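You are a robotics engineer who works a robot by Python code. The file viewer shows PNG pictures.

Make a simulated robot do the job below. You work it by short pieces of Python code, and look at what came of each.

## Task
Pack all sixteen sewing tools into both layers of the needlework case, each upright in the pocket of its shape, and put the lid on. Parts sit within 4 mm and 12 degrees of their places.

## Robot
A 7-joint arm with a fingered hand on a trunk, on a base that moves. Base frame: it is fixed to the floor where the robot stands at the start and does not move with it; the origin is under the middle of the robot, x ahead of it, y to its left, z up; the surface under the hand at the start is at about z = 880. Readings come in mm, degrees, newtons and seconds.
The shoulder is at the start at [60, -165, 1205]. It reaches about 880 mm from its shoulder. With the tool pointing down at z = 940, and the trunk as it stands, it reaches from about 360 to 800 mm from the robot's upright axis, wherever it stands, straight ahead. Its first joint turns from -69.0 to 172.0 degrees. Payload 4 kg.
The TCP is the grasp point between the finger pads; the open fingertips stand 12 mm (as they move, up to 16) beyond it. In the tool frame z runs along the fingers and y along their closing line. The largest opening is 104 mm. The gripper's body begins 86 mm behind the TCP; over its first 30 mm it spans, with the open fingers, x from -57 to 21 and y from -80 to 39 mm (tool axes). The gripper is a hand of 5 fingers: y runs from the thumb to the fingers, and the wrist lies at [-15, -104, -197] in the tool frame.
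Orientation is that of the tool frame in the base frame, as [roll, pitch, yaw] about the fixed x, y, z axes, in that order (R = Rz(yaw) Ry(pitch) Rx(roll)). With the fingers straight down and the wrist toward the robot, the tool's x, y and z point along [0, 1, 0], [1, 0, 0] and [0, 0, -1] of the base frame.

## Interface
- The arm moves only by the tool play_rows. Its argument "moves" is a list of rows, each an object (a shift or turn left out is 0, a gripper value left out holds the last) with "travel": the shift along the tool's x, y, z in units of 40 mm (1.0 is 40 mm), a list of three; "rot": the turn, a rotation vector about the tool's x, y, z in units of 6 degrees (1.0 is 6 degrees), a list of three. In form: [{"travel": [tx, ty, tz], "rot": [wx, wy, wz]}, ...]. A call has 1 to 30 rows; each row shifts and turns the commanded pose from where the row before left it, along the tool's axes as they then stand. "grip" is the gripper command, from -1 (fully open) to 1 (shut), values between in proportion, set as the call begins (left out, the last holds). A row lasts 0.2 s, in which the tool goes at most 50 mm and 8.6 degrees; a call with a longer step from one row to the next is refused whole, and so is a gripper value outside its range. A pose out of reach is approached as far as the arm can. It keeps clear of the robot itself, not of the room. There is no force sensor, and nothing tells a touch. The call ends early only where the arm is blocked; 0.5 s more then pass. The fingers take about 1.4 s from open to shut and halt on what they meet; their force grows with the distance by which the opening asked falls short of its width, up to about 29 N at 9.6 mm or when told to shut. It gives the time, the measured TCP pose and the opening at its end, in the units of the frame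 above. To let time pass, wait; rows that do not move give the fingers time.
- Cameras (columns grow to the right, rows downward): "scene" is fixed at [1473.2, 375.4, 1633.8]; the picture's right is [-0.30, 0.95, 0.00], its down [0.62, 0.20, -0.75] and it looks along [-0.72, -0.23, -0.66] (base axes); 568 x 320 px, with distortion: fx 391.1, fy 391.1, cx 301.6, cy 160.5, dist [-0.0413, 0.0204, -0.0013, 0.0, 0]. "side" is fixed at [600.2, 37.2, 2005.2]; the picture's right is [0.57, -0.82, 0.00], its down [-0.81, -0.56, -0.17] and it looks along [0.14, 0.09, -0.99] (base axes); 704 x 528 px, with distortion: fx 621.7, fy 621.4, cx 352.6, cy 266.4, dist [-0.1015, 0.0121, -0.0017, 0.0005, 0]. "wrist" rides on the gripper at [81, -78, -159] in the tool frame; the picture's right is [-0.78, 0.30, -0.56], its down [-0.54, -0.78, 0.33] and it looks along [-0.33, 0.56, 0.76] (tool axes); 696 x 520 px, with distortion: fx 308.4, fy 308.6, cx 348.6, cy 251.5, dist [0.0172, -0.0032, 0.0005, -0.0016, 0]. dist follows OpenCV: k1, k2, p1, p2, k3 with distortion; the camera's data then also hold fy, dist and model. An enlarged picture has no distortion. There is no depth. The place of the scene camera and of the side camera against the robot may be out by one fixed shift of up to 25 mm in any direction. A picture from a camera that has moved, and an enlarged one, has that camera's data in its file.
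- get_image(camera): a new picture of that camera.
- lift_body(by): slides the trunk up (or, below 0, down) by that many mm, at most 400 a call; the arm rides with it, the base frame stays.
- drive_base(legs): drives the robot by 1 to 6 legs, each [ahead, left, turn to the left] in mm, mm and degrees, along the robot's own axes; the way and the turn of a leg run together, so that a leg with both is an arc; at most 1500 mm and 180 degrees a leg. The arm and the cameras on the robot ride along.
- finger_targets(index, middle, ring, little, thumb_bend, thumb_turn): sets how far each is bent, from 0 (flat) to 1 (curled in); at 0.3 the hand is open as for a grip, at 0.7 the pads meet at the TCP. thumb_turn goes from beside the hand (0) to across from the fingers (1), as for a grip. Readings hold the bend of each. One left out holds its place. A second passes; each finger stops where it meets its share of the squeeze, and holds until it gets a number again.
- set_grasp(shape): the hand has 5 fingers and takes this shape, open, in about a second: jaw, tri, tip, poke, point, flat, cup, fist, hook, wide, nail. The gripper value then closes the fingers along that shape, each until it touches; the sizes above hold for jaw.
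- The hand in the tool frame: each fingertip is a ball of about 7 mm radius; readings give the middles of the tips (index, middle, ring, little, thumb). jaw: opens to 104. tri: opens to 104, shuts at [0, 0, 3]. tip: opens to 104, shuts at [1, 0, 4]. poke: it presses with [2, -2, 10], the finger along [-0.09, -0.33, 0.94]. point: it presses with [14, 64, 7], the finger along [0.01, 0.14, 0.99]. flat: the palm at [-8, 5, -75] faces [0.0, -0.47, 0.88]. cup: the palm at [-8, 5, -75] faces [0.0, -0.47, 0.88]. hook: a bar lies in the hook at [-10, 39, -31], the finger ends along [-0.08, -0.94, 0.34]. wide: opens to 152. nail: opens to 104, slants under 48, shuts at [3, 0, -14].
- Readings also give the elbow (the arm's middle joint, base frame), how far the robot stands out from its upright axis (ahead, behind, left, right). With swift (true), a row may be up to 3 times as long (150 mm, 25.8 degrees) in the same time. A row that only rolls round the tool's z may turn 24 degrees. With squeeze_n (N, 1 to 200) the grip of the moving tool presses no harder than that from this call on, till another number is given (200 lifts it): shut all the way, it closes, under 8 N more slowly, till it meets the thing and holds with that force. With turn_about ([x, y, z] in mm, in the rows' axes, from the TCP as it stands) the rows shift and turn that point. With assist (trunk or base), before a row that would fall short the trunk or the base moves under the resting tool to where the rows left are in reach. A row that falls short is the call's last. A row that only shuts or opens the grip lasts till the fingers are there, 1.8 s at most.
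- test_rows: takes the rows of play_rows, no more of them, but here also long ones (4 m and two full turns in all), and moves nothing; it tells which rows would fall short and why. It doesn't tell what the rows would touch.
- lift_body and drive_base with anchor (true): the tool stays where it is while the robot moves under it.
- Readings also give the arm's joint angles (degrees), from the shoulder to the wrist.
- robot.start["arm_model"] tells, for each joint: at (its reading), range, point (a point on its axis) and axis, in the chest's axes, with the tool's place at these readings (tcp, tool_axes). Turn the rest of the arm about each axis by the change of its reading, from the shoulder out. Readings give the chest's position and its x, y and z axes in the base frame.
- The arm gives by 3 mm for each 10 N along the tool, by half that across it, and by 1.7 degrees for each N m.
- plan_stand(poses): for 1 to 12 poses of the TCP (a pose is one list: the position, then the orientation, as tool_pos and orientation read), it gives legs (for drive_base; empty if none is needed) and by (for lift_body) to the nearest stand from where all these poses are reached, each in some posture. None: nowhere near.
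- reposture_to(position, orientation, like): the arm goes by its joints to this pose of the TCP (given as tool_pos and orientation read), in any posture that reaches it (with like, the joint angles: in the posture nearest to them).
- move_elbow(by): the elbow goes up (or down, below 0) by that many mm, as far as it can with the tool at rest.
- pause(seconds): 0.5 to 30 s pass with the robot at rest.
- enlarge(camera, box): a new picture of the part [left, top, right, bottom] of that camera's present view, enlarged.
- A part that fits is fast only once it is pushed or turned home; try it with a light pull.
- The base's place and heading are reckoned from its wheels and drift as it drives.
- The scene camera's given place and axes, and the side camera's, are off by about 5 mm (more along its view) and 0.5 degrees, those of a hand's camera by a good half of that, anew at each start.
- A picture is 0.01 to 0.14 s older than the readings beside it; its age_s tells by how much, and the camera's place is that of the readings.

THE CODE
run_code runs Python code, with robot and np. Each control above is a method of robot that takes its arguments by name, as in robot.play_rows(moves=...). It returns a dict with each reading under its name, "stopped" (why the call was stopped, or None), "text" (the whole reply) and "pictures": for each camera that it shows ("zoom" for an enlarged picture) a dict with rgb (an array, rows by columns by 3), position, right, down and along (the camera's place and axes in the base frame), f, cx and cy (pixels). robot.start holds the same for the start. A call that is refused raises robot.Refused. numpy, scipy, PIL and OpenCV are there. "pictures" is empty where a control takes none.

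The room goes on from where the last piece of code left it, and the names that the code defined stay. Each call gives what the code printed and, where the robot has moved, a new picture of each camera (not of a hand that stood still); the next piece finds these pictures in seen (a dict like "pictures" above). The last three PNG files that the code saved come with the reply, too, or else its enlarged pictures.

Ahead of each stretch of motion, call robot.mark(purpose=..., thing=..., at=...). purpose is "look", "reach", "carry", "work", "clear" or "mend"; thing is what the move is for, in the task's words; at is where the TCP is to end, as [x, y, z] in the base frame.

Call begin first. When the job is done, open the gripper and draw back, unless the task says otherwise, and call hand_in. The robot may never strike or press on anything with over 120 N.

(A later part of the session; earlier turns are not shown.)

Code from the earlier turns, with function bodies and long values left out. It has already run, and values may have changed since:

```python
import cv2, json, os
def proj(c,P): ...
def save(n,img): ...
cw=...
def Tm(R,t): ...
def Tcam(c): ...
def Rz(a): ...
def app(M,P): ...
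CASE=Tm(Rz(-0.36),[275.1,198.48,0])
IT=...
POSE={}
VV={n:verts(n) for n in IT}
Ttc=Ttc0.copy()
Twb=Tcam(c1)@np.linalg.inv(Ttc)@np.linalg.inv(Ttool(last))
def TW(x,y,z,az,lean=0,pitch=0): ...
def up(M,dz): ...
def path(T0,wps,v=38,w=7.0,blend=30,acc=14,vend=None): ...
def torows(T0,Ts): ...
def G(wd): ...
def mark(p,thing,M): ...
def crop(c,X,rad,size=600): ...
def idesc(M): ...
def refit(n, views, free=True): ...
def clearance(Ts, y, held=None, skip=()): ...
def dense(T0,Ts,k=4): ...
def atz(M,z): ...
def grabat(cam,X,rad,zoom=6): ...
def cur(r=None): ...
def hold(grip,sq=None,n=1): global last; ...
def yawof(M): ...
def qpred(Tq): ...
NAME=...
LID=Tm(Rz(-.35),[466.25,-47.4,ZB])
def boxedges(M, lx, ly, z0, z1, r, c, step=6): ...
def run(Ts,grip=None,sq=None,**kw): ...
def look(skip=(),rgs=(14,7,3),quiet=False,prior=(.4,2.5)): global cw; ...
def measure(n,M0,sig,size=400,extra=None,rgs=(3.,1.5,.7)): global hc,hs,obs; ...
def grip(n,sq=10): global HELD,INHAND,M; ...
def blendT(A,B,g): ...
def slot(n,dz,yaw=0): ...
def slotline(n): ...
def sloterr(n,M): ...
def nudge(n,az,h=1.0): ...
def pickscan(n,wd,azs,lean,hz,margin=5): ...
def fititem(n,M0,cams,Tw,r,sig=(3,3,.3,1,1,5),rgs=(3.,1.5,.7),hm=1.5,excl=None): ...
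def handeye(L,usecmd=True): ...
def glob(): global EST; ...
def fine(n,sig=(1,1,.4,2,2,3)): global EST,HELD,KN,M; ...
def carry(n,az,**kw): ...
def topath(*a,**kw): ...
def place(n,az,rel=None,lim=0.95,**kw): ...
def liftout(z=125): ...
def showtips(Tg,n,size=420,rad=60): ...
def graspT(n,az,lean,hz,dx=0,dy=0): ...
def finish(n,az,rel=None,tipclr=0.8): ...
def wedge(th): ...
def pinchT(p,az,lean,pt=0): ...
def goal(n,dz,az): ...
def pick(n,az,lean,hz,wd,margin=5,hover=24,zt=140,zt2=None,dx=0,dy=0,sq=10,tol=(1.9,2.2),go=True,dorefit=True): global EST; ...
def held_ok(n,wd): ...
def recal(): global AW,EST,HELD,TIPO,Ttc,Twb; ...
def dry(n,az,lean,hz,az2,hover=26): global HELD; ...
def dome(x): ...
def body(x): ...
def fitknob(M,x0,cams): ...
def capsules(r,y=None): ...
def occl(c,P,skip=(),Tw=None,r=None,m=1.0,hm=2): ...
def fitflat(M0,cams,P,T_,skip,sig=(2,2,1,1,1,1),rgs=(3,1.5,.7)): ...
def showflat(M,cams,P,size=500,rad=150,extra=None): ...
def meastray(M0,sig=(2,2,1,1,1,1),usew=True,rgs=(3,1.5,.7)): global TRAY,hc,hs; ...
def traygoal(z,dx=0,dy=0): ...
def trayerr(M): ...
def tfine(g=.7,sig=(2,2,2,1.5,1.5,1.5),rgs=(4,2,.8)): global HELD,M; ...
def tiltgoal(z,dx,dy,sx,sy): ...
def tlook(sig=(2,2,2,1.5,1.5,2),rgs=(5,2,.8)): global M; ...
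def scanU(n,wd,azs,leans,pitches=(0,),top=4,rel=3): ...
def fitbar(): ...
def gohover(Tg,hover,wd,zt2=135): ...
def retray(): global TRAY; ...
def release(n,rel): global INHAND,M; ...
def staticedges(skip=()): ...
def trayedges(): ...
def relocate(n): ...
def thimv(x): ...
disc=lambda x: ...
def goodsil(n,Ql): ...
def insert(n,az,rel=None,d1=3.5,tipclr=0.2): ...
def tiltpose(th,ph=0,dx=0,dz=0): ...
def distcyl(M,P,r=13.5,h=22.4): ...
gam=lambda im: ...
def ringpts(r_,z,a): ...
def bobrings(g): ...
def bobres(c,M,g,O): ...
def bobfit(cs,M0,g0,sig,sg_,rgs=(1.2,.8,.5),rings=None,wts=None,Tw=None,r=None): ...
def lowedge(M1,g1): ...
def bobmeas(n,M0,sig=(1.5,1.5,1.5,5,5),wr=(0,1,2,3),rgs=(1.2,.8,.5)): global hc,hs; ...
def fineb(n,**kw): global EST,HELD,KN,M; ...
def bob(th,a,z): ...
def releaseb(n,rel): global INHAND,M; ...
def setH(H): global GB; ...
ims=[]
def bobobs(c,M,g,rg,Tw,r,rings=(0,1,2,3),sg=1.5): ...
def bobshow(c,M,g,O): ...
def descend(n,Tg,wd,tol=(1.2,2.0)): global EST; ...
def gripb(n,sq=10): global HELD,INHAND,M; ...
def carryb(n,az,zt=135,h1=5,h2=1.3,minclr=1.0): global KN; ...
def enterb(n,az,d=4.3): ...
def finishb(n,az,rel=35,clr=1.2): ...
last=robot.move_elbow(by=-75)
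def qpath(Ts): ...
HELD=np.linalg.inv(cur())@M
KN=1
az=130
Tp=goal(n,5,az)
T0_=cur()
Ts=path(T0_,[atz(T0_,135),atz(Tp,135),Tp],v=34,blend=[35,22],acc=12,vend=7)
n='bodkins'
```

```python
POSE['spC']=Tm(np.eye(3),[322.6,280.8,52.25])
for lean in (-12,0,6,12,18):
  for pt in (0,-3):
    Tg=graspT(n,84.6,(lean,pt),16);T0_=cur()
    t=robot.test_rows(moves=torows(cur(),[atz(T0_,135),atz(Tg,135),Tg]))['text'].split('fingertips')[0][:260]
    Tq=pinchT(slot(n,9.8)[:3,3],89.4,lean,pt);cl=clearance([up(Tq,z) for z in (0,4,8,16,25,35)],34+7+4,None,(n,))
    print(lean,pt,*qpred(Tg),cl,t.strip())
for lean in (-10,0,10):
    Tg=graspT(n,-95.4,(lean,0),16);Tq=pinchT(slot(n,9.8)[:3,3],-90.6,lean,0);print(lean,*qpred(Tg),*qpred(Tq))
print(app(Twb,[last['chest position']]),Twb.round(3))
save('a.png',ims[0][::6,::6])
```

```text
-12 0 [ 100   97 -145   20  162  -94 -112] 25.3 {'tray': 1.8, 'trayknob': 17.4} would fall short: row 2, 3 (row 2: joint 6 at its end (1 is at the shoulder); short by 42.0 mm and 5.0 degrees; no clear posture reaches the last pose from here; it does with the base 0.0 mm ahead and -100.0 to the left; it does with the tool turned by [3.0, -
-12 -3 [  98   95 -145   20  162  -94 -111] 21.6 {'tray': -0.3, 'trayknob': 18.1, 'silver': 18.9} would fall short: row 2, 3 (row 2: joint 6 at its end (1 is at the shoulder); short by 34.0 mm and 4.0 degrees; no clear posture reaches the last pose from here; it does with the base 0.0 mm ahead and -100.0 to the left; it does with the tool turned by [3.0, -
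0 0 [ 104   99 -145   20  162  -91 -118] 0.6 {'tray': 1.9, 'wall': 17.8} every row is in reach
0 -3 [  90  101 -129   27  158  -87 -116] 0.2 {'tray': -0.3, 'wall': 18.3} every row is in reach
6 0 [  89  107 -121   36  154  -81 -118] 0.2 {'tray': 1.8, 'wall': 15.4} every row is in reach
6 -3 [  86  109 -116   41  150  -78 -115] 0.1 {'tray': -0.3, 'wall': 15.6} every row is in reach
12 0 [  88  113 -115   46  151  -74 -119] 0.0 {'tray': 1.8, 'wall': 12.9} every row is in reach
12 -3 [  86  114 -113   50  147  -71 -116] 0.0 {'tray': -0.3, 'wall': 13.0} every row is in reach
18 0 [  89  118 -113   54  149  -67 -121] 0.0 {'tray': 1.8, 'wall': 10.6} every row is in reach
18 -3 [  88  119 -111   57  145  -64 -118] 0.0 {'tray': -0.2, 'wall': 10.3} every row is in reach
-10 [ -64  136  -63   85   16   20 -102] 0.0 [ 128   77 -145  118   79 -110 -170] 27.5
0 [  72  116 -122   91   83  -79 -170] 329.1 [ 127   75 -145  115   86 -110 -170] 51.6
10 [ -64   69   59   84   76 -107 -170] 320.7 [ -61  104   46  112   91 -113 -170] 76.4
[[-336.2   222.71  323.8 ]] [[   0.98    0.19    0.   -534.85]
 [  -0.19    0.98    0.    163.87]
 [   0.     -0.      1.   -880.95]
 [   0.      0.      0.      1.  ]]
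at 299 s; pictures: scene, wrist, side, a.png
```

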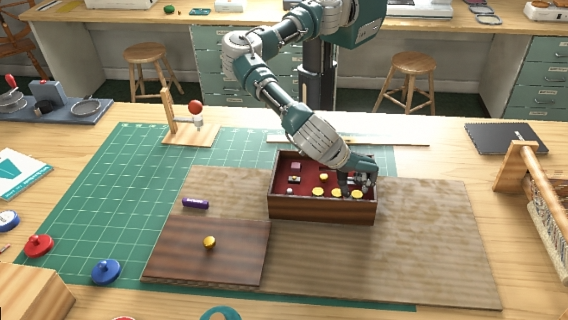

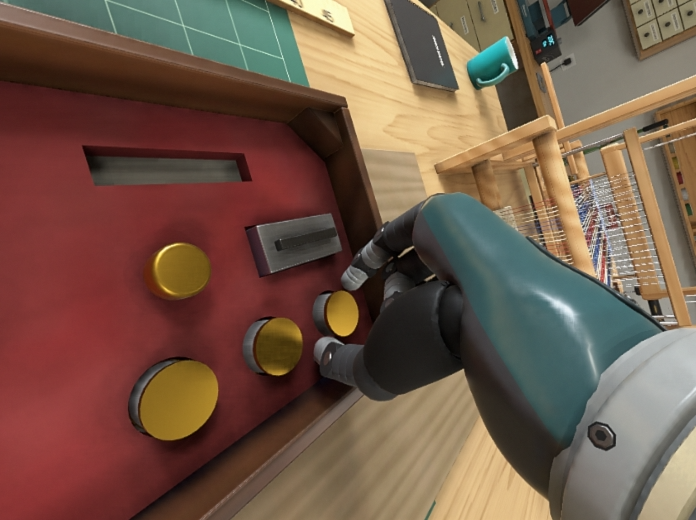

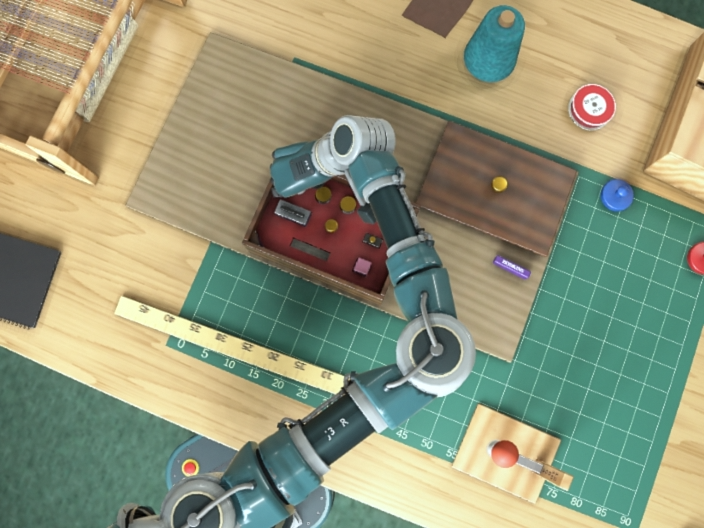

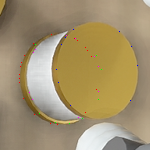

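```python
Tg=graspT(n,84.6,(10,0),15.5);mark('reach',NAME[n],Tg)
glob();T0_=cur();T1_=atz(T0_,128)
Ts=path(T1_,[atz(blendT(T1_,Tg,.55),132),atz(Tg,95),up(Tg,24)],v=40,blend=[45,40],acc=14)
print(len(Ts),clearance(dense(T1_,Ts),46),clearance(dense(T0_,[T1_],8),24.5));print(qpath([T1_]+Ts)[::2].astype(int));t=robot.test_rows(moves=torows(cur(),[T1_]+Ts+[Tg]))['text'];print(t[:80])
assert t.startswith('every') and min(clearance(dense(T1_,Ts),46).values())>5
liftout(128);run(Ts,grip=G(78))
pred=cur();look(rgs=(20,10,5,3));EST=blendT(pred,cur(),.7)
refit(n,[(grabat('scene',POSE[n][:3,3]+[0,0,10],55),None,None),(cw,cur(),last)])
M=measure(n,POSE[n],(2,2,.05,.05,.05,3),size=560);POSE[n]=M;print(app(Twb,[last['elbow']]))
```

```text
14 {'bodkins': 13.1} {'spC': 3.3, 'wall': 6.6, 'tray': 9.1, 'silver': 10.3, 'spA': 11.1}
[[  86   90  -86   79  128  -78  -97    0]
 [  86   94  -86   80  128  -78  -97    0]
 [  86  103  -87   80  129  -78  -97    0]
 [  86  110  -87   77  130  -79  -98    0]
 [  86  115  -89   71  131  -80 -100    0]
 [  87  117  -93   60  133  -81 -104    0]
 [  91  115 -101   48  135  -81 -109    0]
 [  95  114 -108   45  137  -80 -112    0]]
every row is in reach
fingertips at the last pose, as now bent (base frame): [[9
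t=300.5 goal xyz=[321.07 280.79 128.  ] az=130.23 lean=13.75 pitch=-0.08 read-goal [ 0.6  0.6 -1.4] w 33.2 q [ 85  90 -85  79 127 -78 -96] tips [-0.3, 23.6, 3.7] [-0.3, -24.4, 2.2]
t=304.5 goal xyz=[ 335.41 -121.16   50.99] az=84.60 lean=10.00 pitch=-0.00 read-goal [-0.4  0.6 -1.1] w 79.3 q [  97  116 -106   47  132  -81 -109] tips [-0.8, 45.1, 4.2] [0.3, -46.7, 3.0]
 look n=365 inl=0.81 med=0.53px sd=[0.11 0.09 0.08] xyz=[ 334.81 -121.29   49.88] az=84.55 lean=10.00 pitch=-0.18 shift [-0.6  -0.12 -1.11]
 refit bodkins [ 335.87 -121.79   -5.41   14.     68.     22.      3.5 ] -> [ 335.84 -121.84   -5.25   14.28   68.13   22.09    3.93] inl 0.99
 fit bodkins dx [ 0.01  0.01 -0.   -0.01  0.   -0.  ] sd [0.04 0.07 0.04 0.05 0.05 0.12] n [230, 199, 27] inl 0.99
   pos=[ 335.84 -121.83    8.2 ] yaw=-5.26 tilt=[0.   0.01]
[[   0.89 -118.63  299.75]]
at 305 s; pictures: scene, wrist, side, a.png
```

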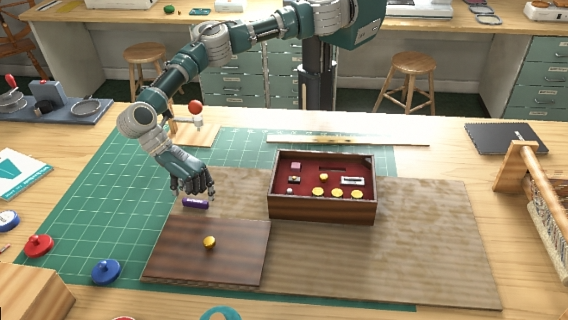

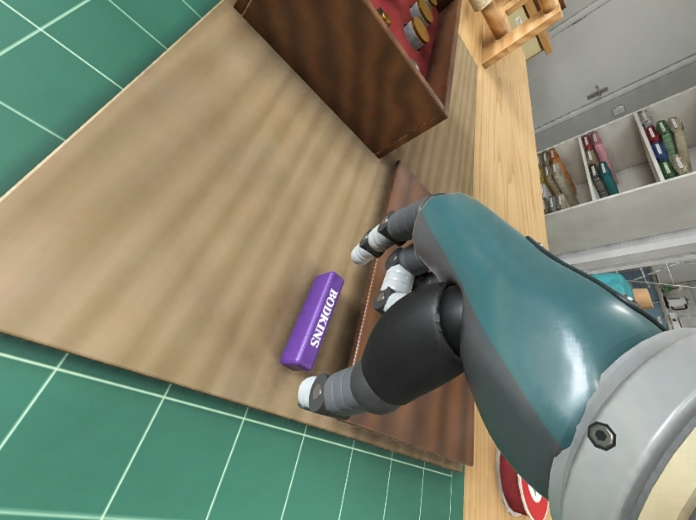

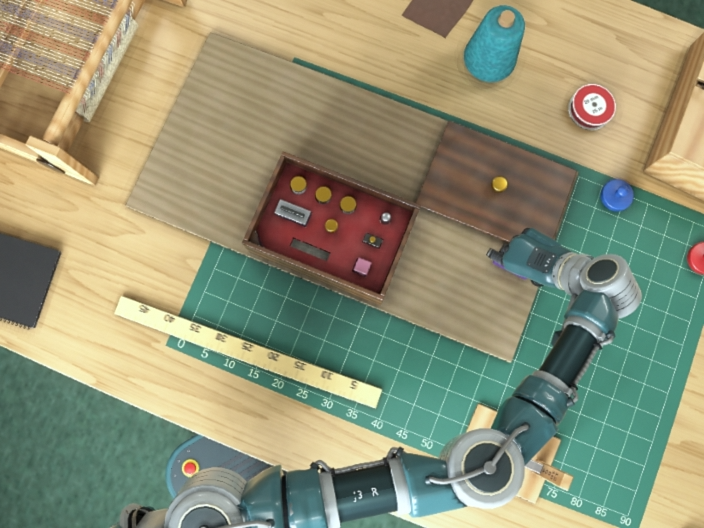

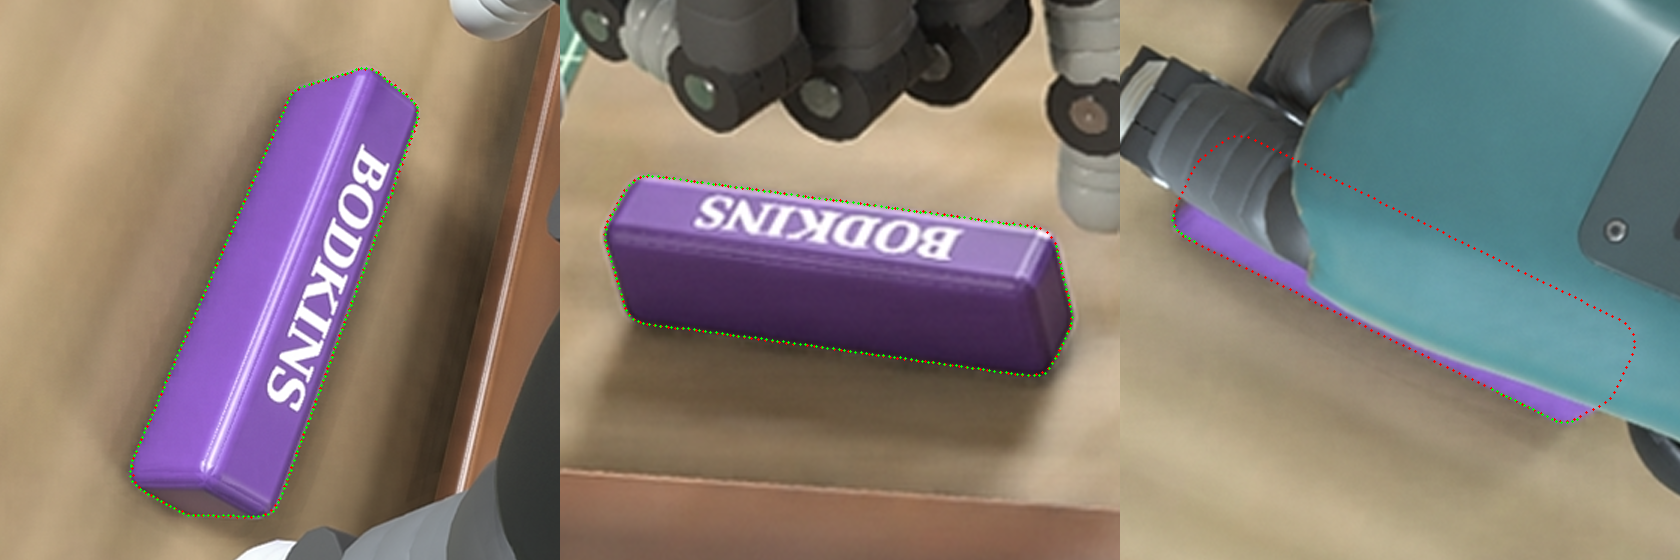

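```python
Tg=graspT(n,84.74,(10,0),15.8);descend(n,Tg,79,tol=(1.3,2.5));grip(n,10);print(held_ok(n,68));print(app(HELD,[[0,-34,15],[0,34,15]]))
```

```text
clearance {}
t=305.6 goal xyz=[ 335.38 -121.2    27.29] az=84.74 lean=10.00 pitch=0.00 read-goal [-0.2 -1.2 -0.1] w 79.3 q [ 101  115 -111   46  133  -79 -111] tips [-0.8, 45.1, 4.2] [0.3, -46.7, 3.0]
 elbow [   6. -114.  290.]
 look n=302 inl=0.83 med=0.67px sd=[0.13 0.1  0.09] xyz=[ 335.2  -120.51   28.28] az=84.60 lean=9.93 pitch=-0.19 shift [-0.18  0.69  1.  ]
 off in tool [ 0.06  0.67 -1.02]
t=307.2 None w 63.1 tips [-0.6, 37.1, 3.9] [-0.3, -41.2, 3.1]
 look n=210 inl=0.79 med=0.63px sd=[0.13 0.12 0.13] xyz=[ 335.36 -121.13   27.4 ] az=84.63 lean=9.96 pitch=-0.16 shift [ 0.16 -0.62 -0.89]
 fit bodkins dx [ -1.44  -0.72   0.12  -0.42 -10.15  -0.06] sd [0.09 0.25 0.08 0.27 0.62 0.18] n [164, 88, 0] inl 0.86
   pos=[ 336.97 -122.77    8.55] yaw=-5.28 tilt=[-10.01   1.36]
GRIP DOUBTFUL
False
[[  1.54 -35.36   3.72]
 [  1.62  32.64   4.02]]
at 307 s; pictures: scene, wrist, side, a.png
```

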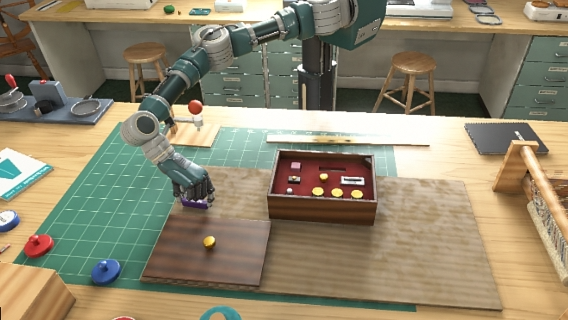

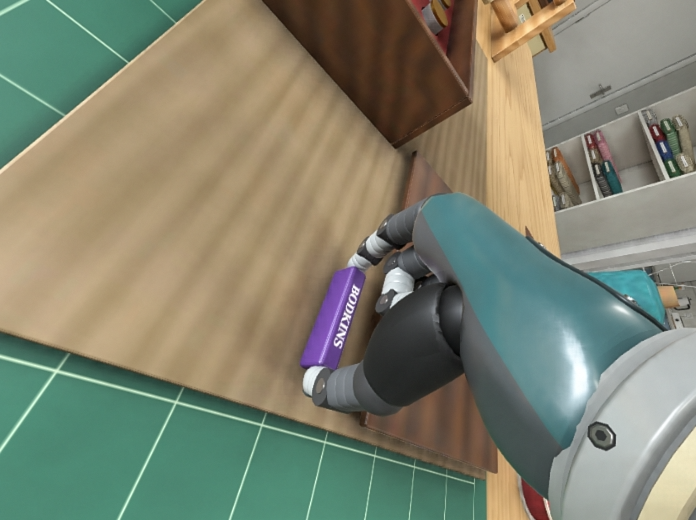

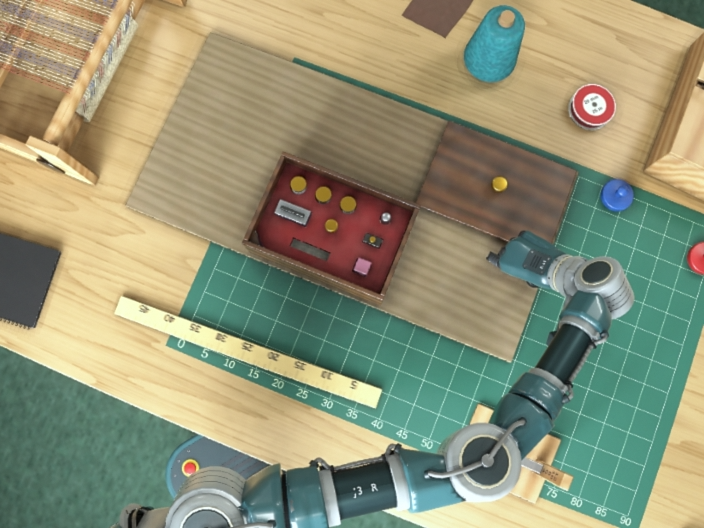

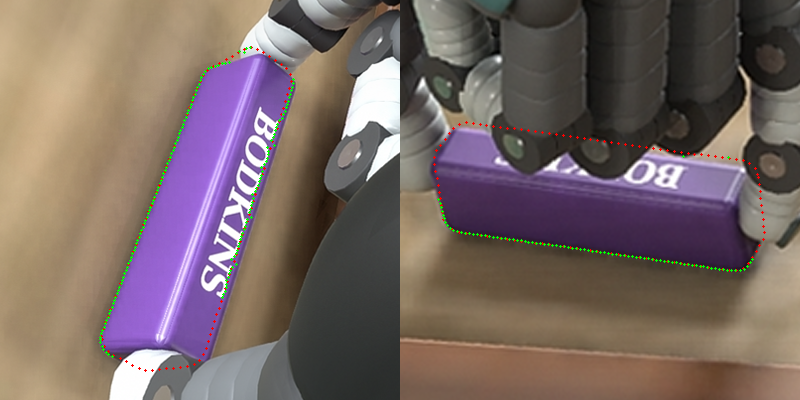

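```python
M0=Tm(Rz(-5.26),[335.75,-122.7,8.4])
M=measure(n,M0,(1,1,.5,2,2,2),size=700,rgs=(1.1,.8,.6));HELD=np.linalg.inv(cur())@M;POSE[n]=M;print(app(HELD,[[0,-34,15],[0,34,15]]))
```

```text
fit bodkins dx [-0.2  -0.13  0.2  -0.5  -1.93 -0.13] sd [0.09 0.23 0.08 0.24 0.61 0.17] n [164, 98, 0] inl 0.96
   pos=[ 336.03 -122.98    8.61] yaw=-5.38 tilt=[-1.88  0.67]
[[  0.31 -35.64   3.6 ]
 [  0.35  32.36   3.99]]
at 307 s; pictures: a.png
```

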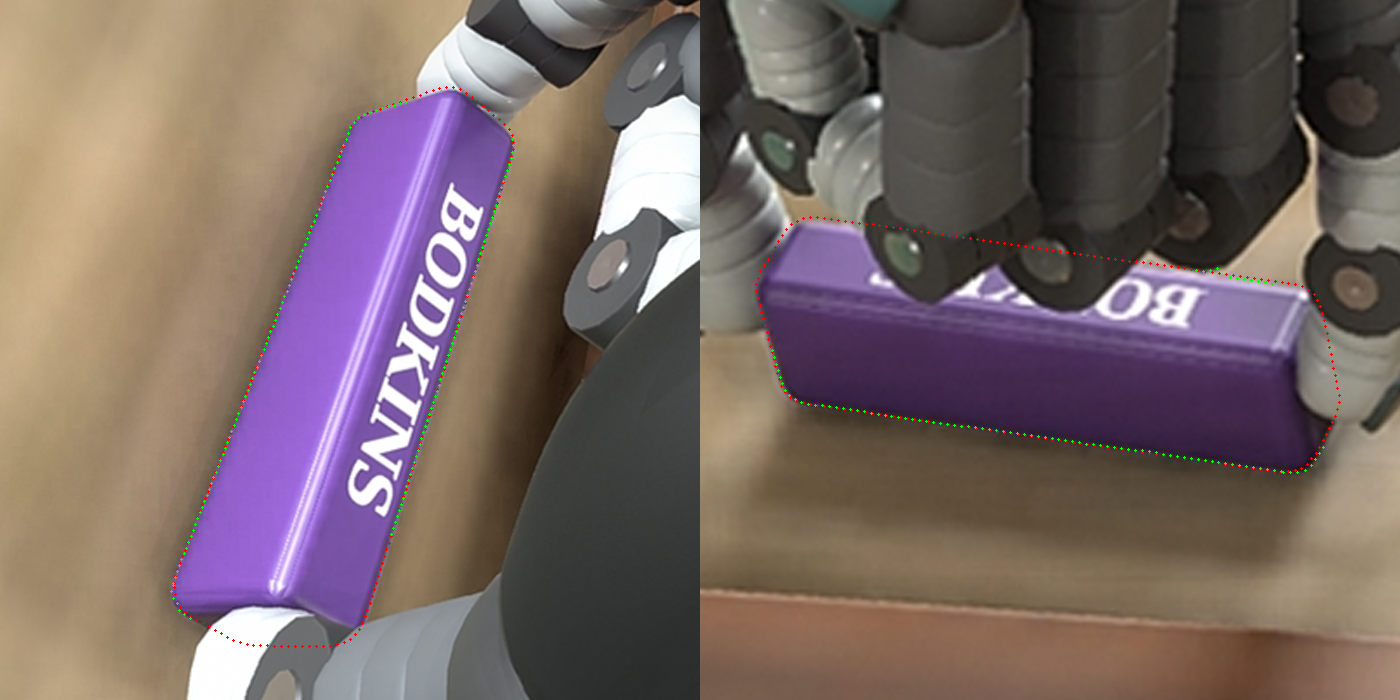

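```python
def fine2(n,sig=(.8,.8,.4,2,2,2),rgs=(1.3,.8,.6)):
    global HELD,EST,KN,M
    pred=cur();look();M=measure(n,cur()@HELD,sig,size=640,extra=slotline(n),rgs=rgs);HELD=np.linalg.inv(cur())@M;POSE[n]=M
    print('  in tool',app(HELD,[[0,-34,15],[0,34,15],[0,0,0]]).round(1).tolist())
    KN+=1;EST=blendT(pred,cur(),[.75,.5,.45][min(KN-1,2)]);return sloterr(n,M)
az=89.4;glob();T0_=cur();Tp=goal(n,5.5,az)
Ts=path(T0_,[atz(T0_,90),atz(blendT(T0_,Tp,.4),135),atz(Tp,135),Tp],v=34,blend=[35,45,22],acc=12,vend=7)
cl=clearance(dense(T0_,Ts)[3:],39.5,app(HELD,VV[n][::3]),(n,));print(len(Ts),cl,clearance([goal(n,-6,az)],45,None,(n,)));t=robot.test_rows(moves=torows(cur(),Ts))['text'];print(t[:60])
assert t.startswith('every') and cl.get('wall',99)>6
mark('carry',NAME[n],goal(n,-6,az));run(Ts+[Tp]);KN=0;fine2(n)
```

```text
18 {'tray': 5.6, 'wall': 18.7} {'tray': 1.3, 'wall': 14.6}
every row is in reach
fingertips at the last pose, as now be
t=311.9 goal xyz=[225.55 221.15  86.55] az=89.39 lean=8.03 pitch=0.33 read-goal [ 1.7  0.1 -1.3] w 63.1 q [ 78 115 -90 115 112 -45 -50] tips [-0.6, 37.1, 3.9] [-0.3, -41.2, 3.1]
 look n=263 inl=0.86 med=0.43px sd=[0.24 0.15 0.1 ] xyz=[228.27 221.82  84.99] az=89.07 lean=7.78 pitch=0.02 shift [ 2.72  0.68 -1.56]
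 fit bodkins dx [ 0.21 -0.41  0.26 -0.2   0.22 -0.06] sd [0.07 0.18 0.08 0.27 0.6  0.19] n [163, 132, 0] inl 0.93
   pos=[228.51 219.64  66.45] yaw=-1.01 tilt=[0.47 0.5 ]
  in tool [[0.1, -36.0, 3.2], [0.1, 32.0, 3.9], [2.2, -2.2, 18.4]]
  => bodkins off=[2.77 0.15] dz=4.21 yaw=-0.39 tilt=[0.5 0.5] worst=3.00
at 312 s; pictures: scene, wrist, side, a.png
```

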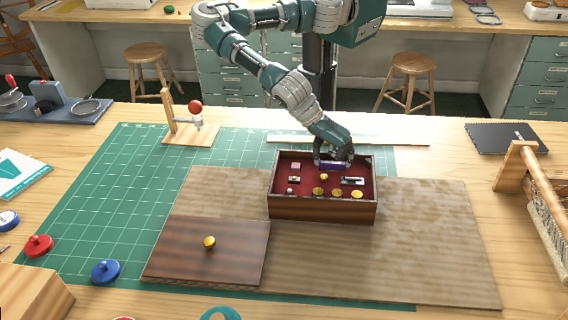

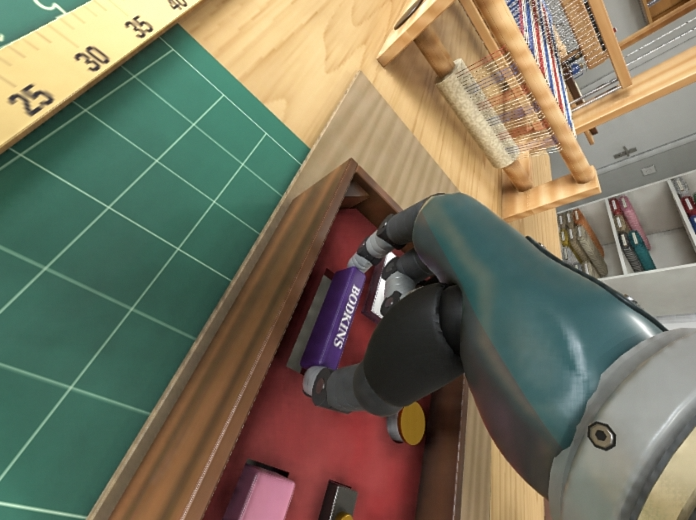

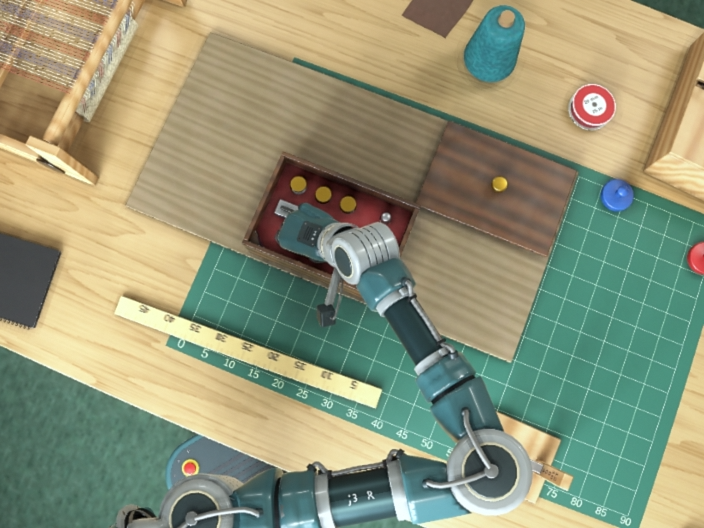

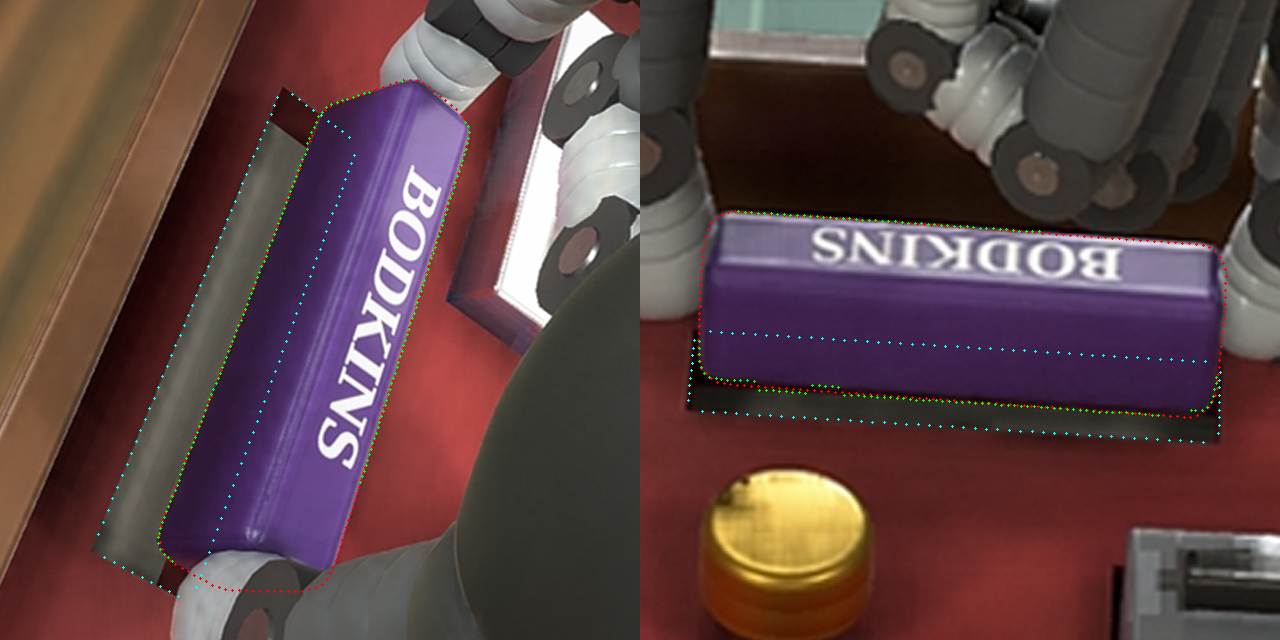

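```python
Tmeas=Tcam(cw)@np.linalg.inv(Ttc);EST=blendT(cur(),Tmeas,.6)
Tq=goal(n,1.3,az);run(path(cur(),[Tq],v=5,w=2,acc=4)+[Tq]);fine2(n)
```

```text
t=312.6 goal xyz=[225.33 221.54  82.1 ] az=89.45 lean=8.25 pitch=0.53 read-goal [ 0.6 -0.1 -0.1] w 63.1 q [ 78 116 -92 115 113 -44 -52] tips [-0.6, 37.1, 3.9] [-0.3, -41.2, 3.1]
 look n=252 inl=0.85 med=0.37px sd=[0.24 0.15 0.1 ] xyz=[226.   221.46  82.41] az=89.54 lean=8.18 pitch=0.62 shift [ 0.67 -0.08  0.31]
 fit bodkins dx [-0.1  -0.16  0.17  0.22  0.83  0.14] sd [0.08 0.18 0.08 0.27 0.61 0.19] n [166, 138, 0] inl 0.86
   pos=[226.07 219.38  64.01] yaw=-0.39 tilt=[ 0.89 -0.32]
  in tool [[0.1, -36.2, 3.2], [0.2, 31.8, 3.6], [2.5, -2.3, 18.2]]
  => bodkins off=[ 0.33 -0.15] dz=1.78 yaw=0.23 tilt=[ 0.9 -0.3] worst=0.47
at 313 s; pictures: scene, wrist, side, a.png
```

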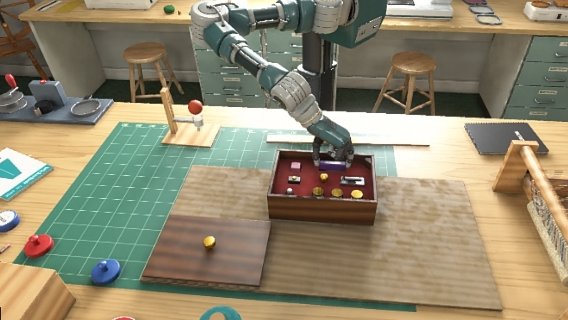

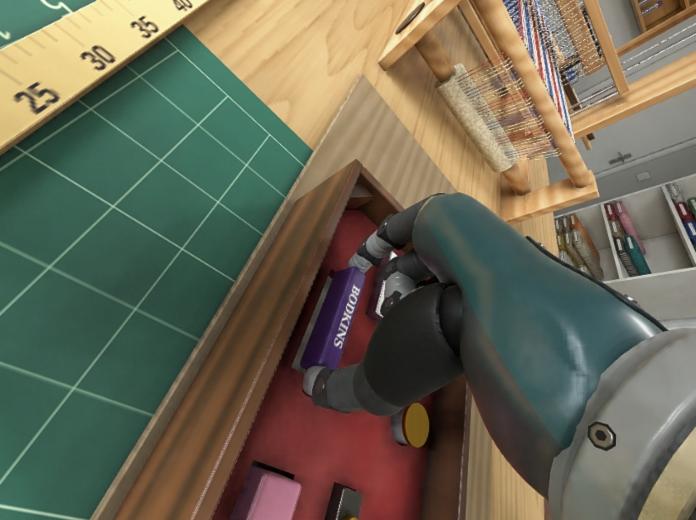

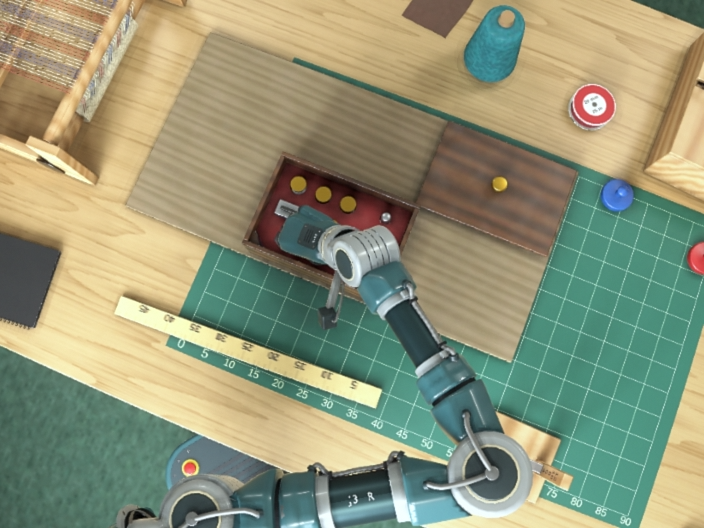

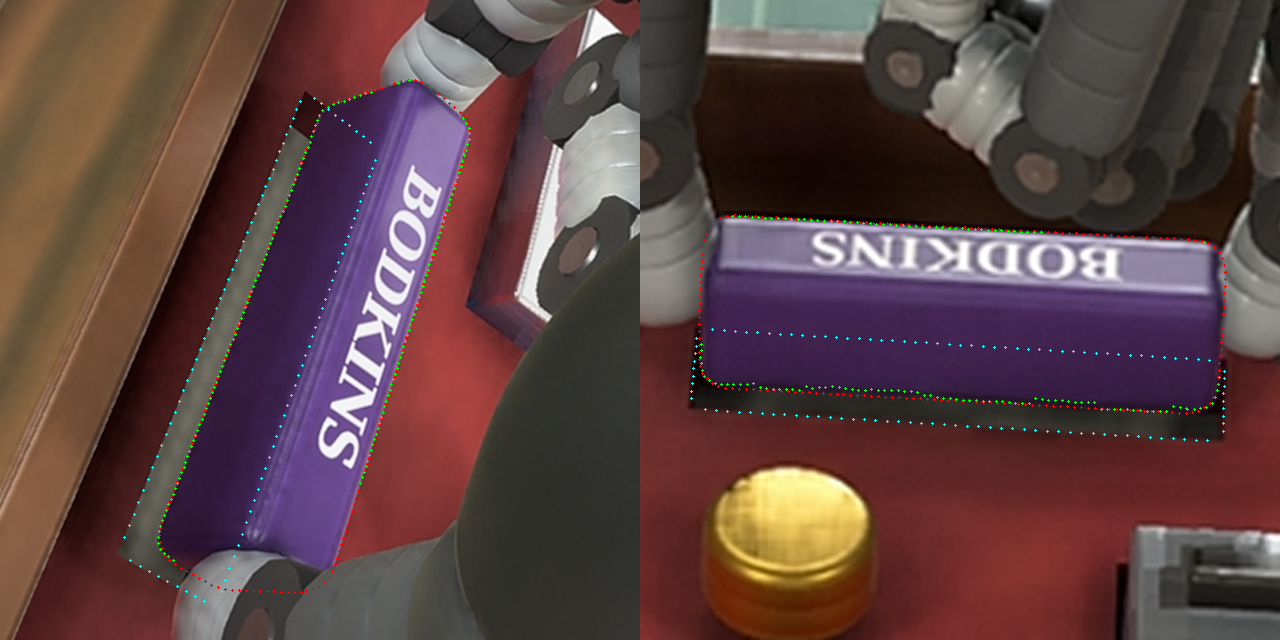

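```python
ft=np.array(last['fingertips'])[[0,4]];low=app(goal(n,0,az),ft)[:,2].min()-7-slot(n,0)[2,3];dep=min(9.6,low-1.3);print(dep)
run([goal(n,.6,az),goal(n,-1.5,az),goal(n,-4,az),goal(n,-dep,az)]);fine2(n,sig=(1,1,1,3,4,2))
```

```text
6.521624172095547
t=313.7 goal xyz=[225.39 221.72  74.09] az=89.32 lean=9.08 pitch=0.31 read-goal [ 0.7 -0.6 -0.4] w 63.0 q [ 78 116 -93 116 112 -42 -52] tips [-0.6, 37.1, 3.9] [-0.3, -41.2, 3.1]
 look n=214 inl=0.85 med=0.53px sd=[0.3  0.17 0.12] xyz=[224.7  220.94  74.62] az=89.59 lean=9.08 pitch=0.71 shift [-0.69 -0.78  0.53]
 fit bodkins dx [-0.07  0.04  0.04 -0.07  0.98 -0.14] sd [0.09 0.37 0.12 0.39 2.52 0.34] n [75, 52, 0] inl 0.98
   pos=[224.72 218.9   56.27] yaw=-0.48 tilt=[ 0.98 -0.33]
  in tool [[0.2, -36.2, 3.1], [0.2, 31.8, 3.6], [2.9, -2.3, 18.1]]
  => bodkins off=[-1.01 -0.64] dz=-5.97 yaw=0.14 tilt=[ 1.  -0.3] worst=1.09
at 314 s; pictures: scene, wrist, side, a.png
```

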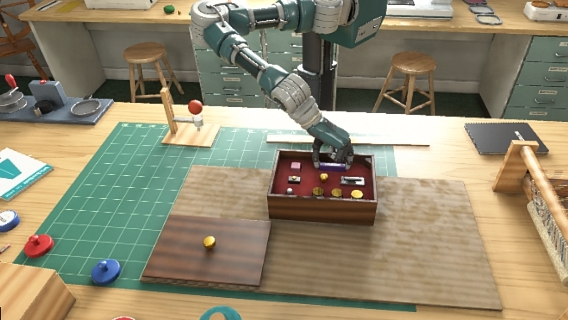

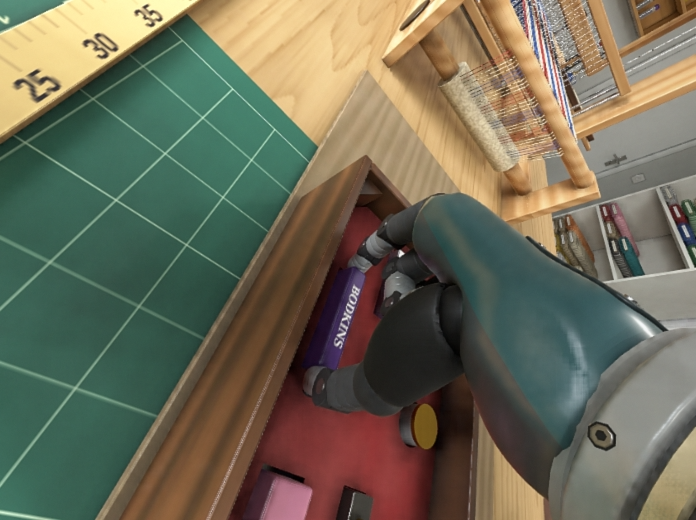

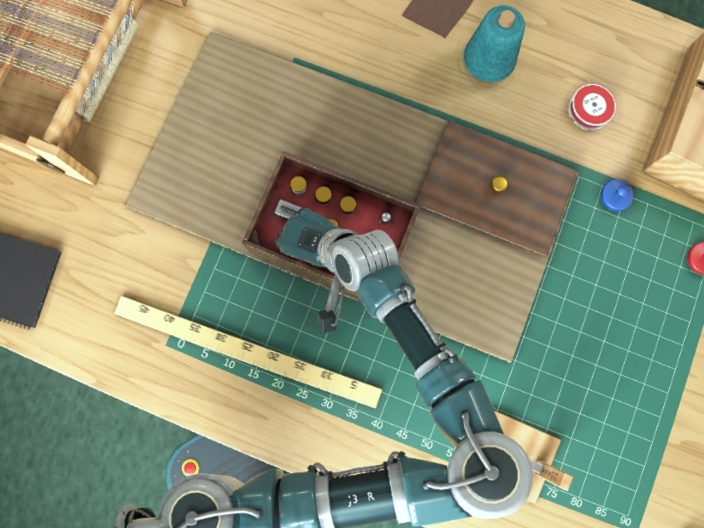

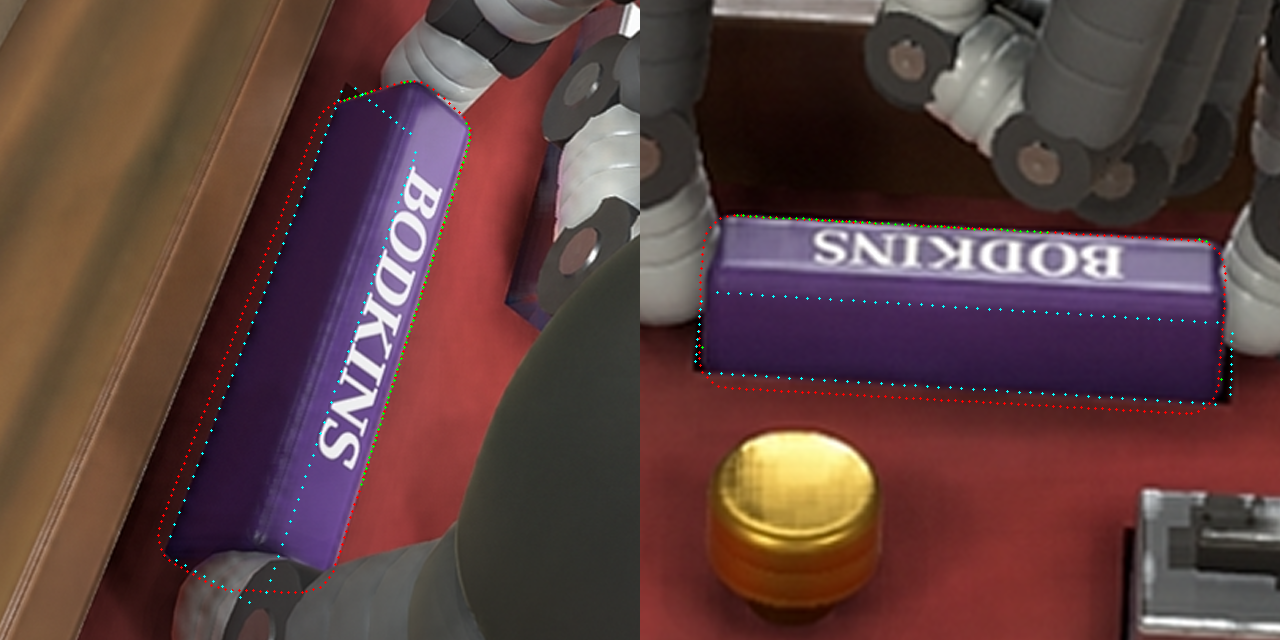

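```python
mark('clear',NAME[n],up(cur(),60));M0=cur()@HELD;hold(G(77));INHAND=None
POSE[n]=Tm(Rz(yawof(M0)),slot(n,-10)[:3,3]+[-.5,-.3,0]);look(skip=(n,),prior=(.3,1.5))
M=measure(n,POSE[n],(1,1,3,2,2,2),size=600,extra=slotline(n),rgs=(1.3,.9,.6));sloterr(n,M);POSE[n]=M
```

```text
t=315.3 None w 76.7 tips [0.1, 45.2, 4.2] [-0.6, -46.0, 2.9]
 look n=190 inl=0.84 med=0.37px sd=[0.29 0.13 0.14] xyz=[224.96 221.07  73.95] az=89.58 lean=8.97 pitch=0.71 shift [-0.12 -0.3  -0.38]
 fit bodkins dx [-0.45 -0.2  -0.29 -0.02  0.18 -0.01] sd [0.07 0.13 0.09 0.26 1.84 0.23] n [93, 109, 0] inl 0.99
   pos=[224.73 219.03  51.95] yaw=-0.65 tilt=[0.18 0.01]
  => bodkins off=[-1.   -0.51] dz=-10.29 yaw=-0.03 tilt=[0.2 0. ] worst=1.01
at 315 s; pictures: scene, wrist, side, a.png
```

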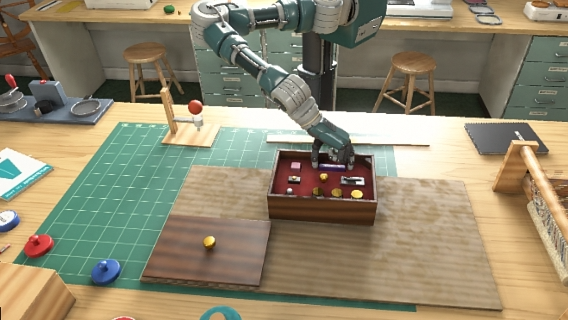

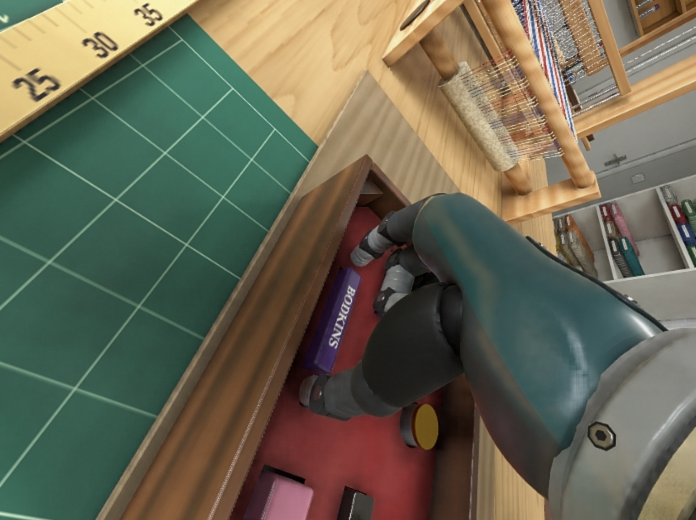

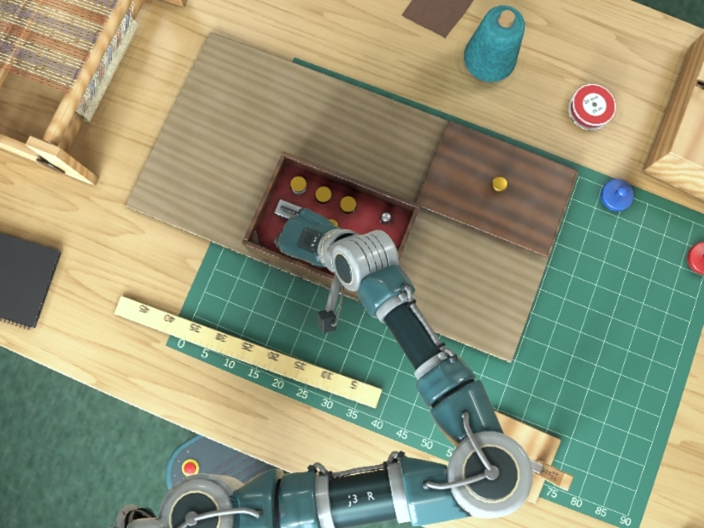

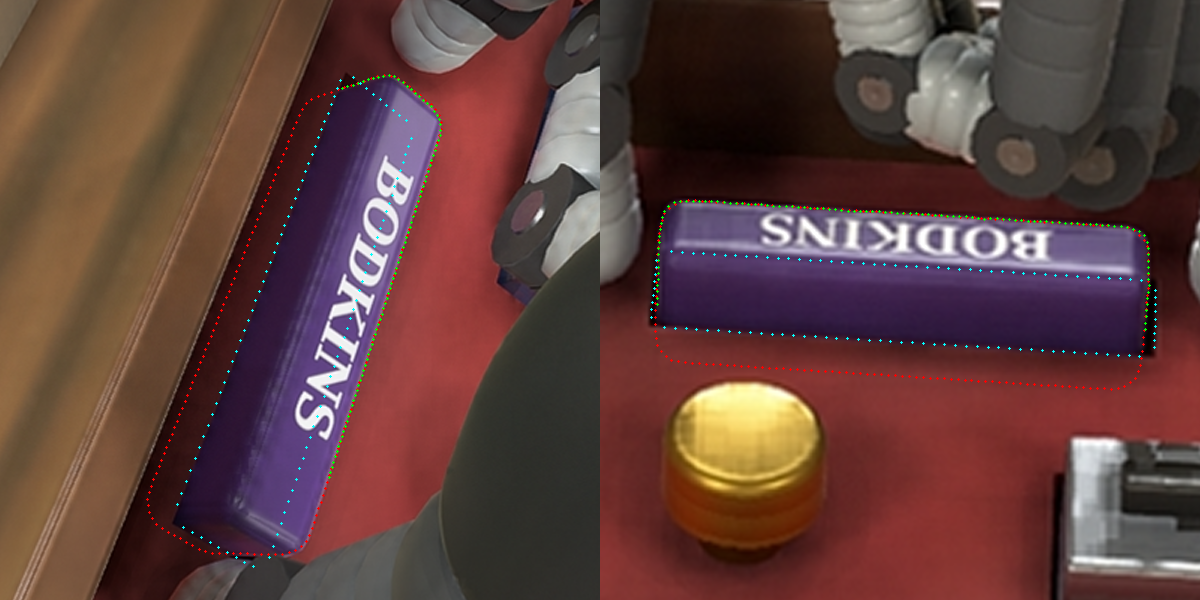

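```python
X=LID[:3,3]+[0,0,15];lc=grabat('scene',X,175);ls=grabat('side',X,175)
a=crop(lc,X,170,900);b=crop(ls,X,170,900)
ims=[]
for d in (a,b):
    im=gam(d['rgb']);P2,T2=boxedges(LID,174.8,254.8,5.2,12.8,1.3,d,5)
    for u_ in proj(d,P2): cv2.circle(im,tuple(np.round(u_).astype(int)),1,(0,255,0),-1)
    for z in (23.5,33):
        for u_ in proj(d,app(LID,ringpts(14,z,np.radians(np.arange(0,360,15.))))): cv2.circle(im,tuple(np.round(u_).astype(int)),0,(255,0,0),-1)
    ims.append(im)
save('a.png',np.hstack(ims))
K=LID[:3,3]+[0,0,24]
save('b.png',np.hstack([gam(crop(lc,K,30,500)['rgb']),gam(crop(ls,K,30,500)['rgb']),gam(crop(lc,app(LID,[[87,127,6]])[0],30,500)['rgb'])]))
for az_ in (0,15,30,45):
  for pt in (0,6):
    Tg=TW(*(LID[:3,3]+[0,0,31]),az_,0,pt);Tq=TW(*app(CASE,[[0,0,116]])[0],az_,0,pt)
    print(az_,pt,*qpred(Tg),*qpred(Tq),robot.test_rows(moves=torows(cur(),[atz(cur(),140),atz(Tg,120),Tg,atz(Tg,150),atz(Tq,150),Tq]))['text'].split('fingertips')[0][:150].strip())
```

```text
0 0 [ 59 103 -92  60 108 -30   9] 0.0 [ 52 113 -66 124  57 -62  82] 0.0 every row is in reach
0 6 [ 52 106 -91  66 105 -18  16] 0.0 [ 55 114 -70 128  47 -63  88] 0.1 every row is in reach
15 0 [  76  102 -103   52  125  -36  -25] 0.0 [ 48 118 -66 123  62 -47  65] 0.0 every row is in reach
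15 6 [  79  106 -107   58  127  -28  -27] 0.0 [ 57 118 -74 126  50 -47  72] 0.0 every row is in reach
30 0 [  87   98 -113   41  140  -47  -53] 0.1 [ 50 119 -69 119  74 -36  41] 0.1 every row is in reach
30 6 [  95  102 -117   46  142  -42  -57] 0.1 [ 52 122 -74 122  62 -30  50] 0.1 every row is in reach
45 0 [ 107   91 -145   26  162  -60  -77] 4.3 [ 64 118 -77 115  91 -38   9] 0.0 every row is in reach
45 6 [ 113   95 -145   28  162  -58  -80] 3.3 [ 63 121 -81 117  89 -29   9] 0.0 every row is in reach
at 315 s; pictures: scene, wrist, side, a.png, b.png
```

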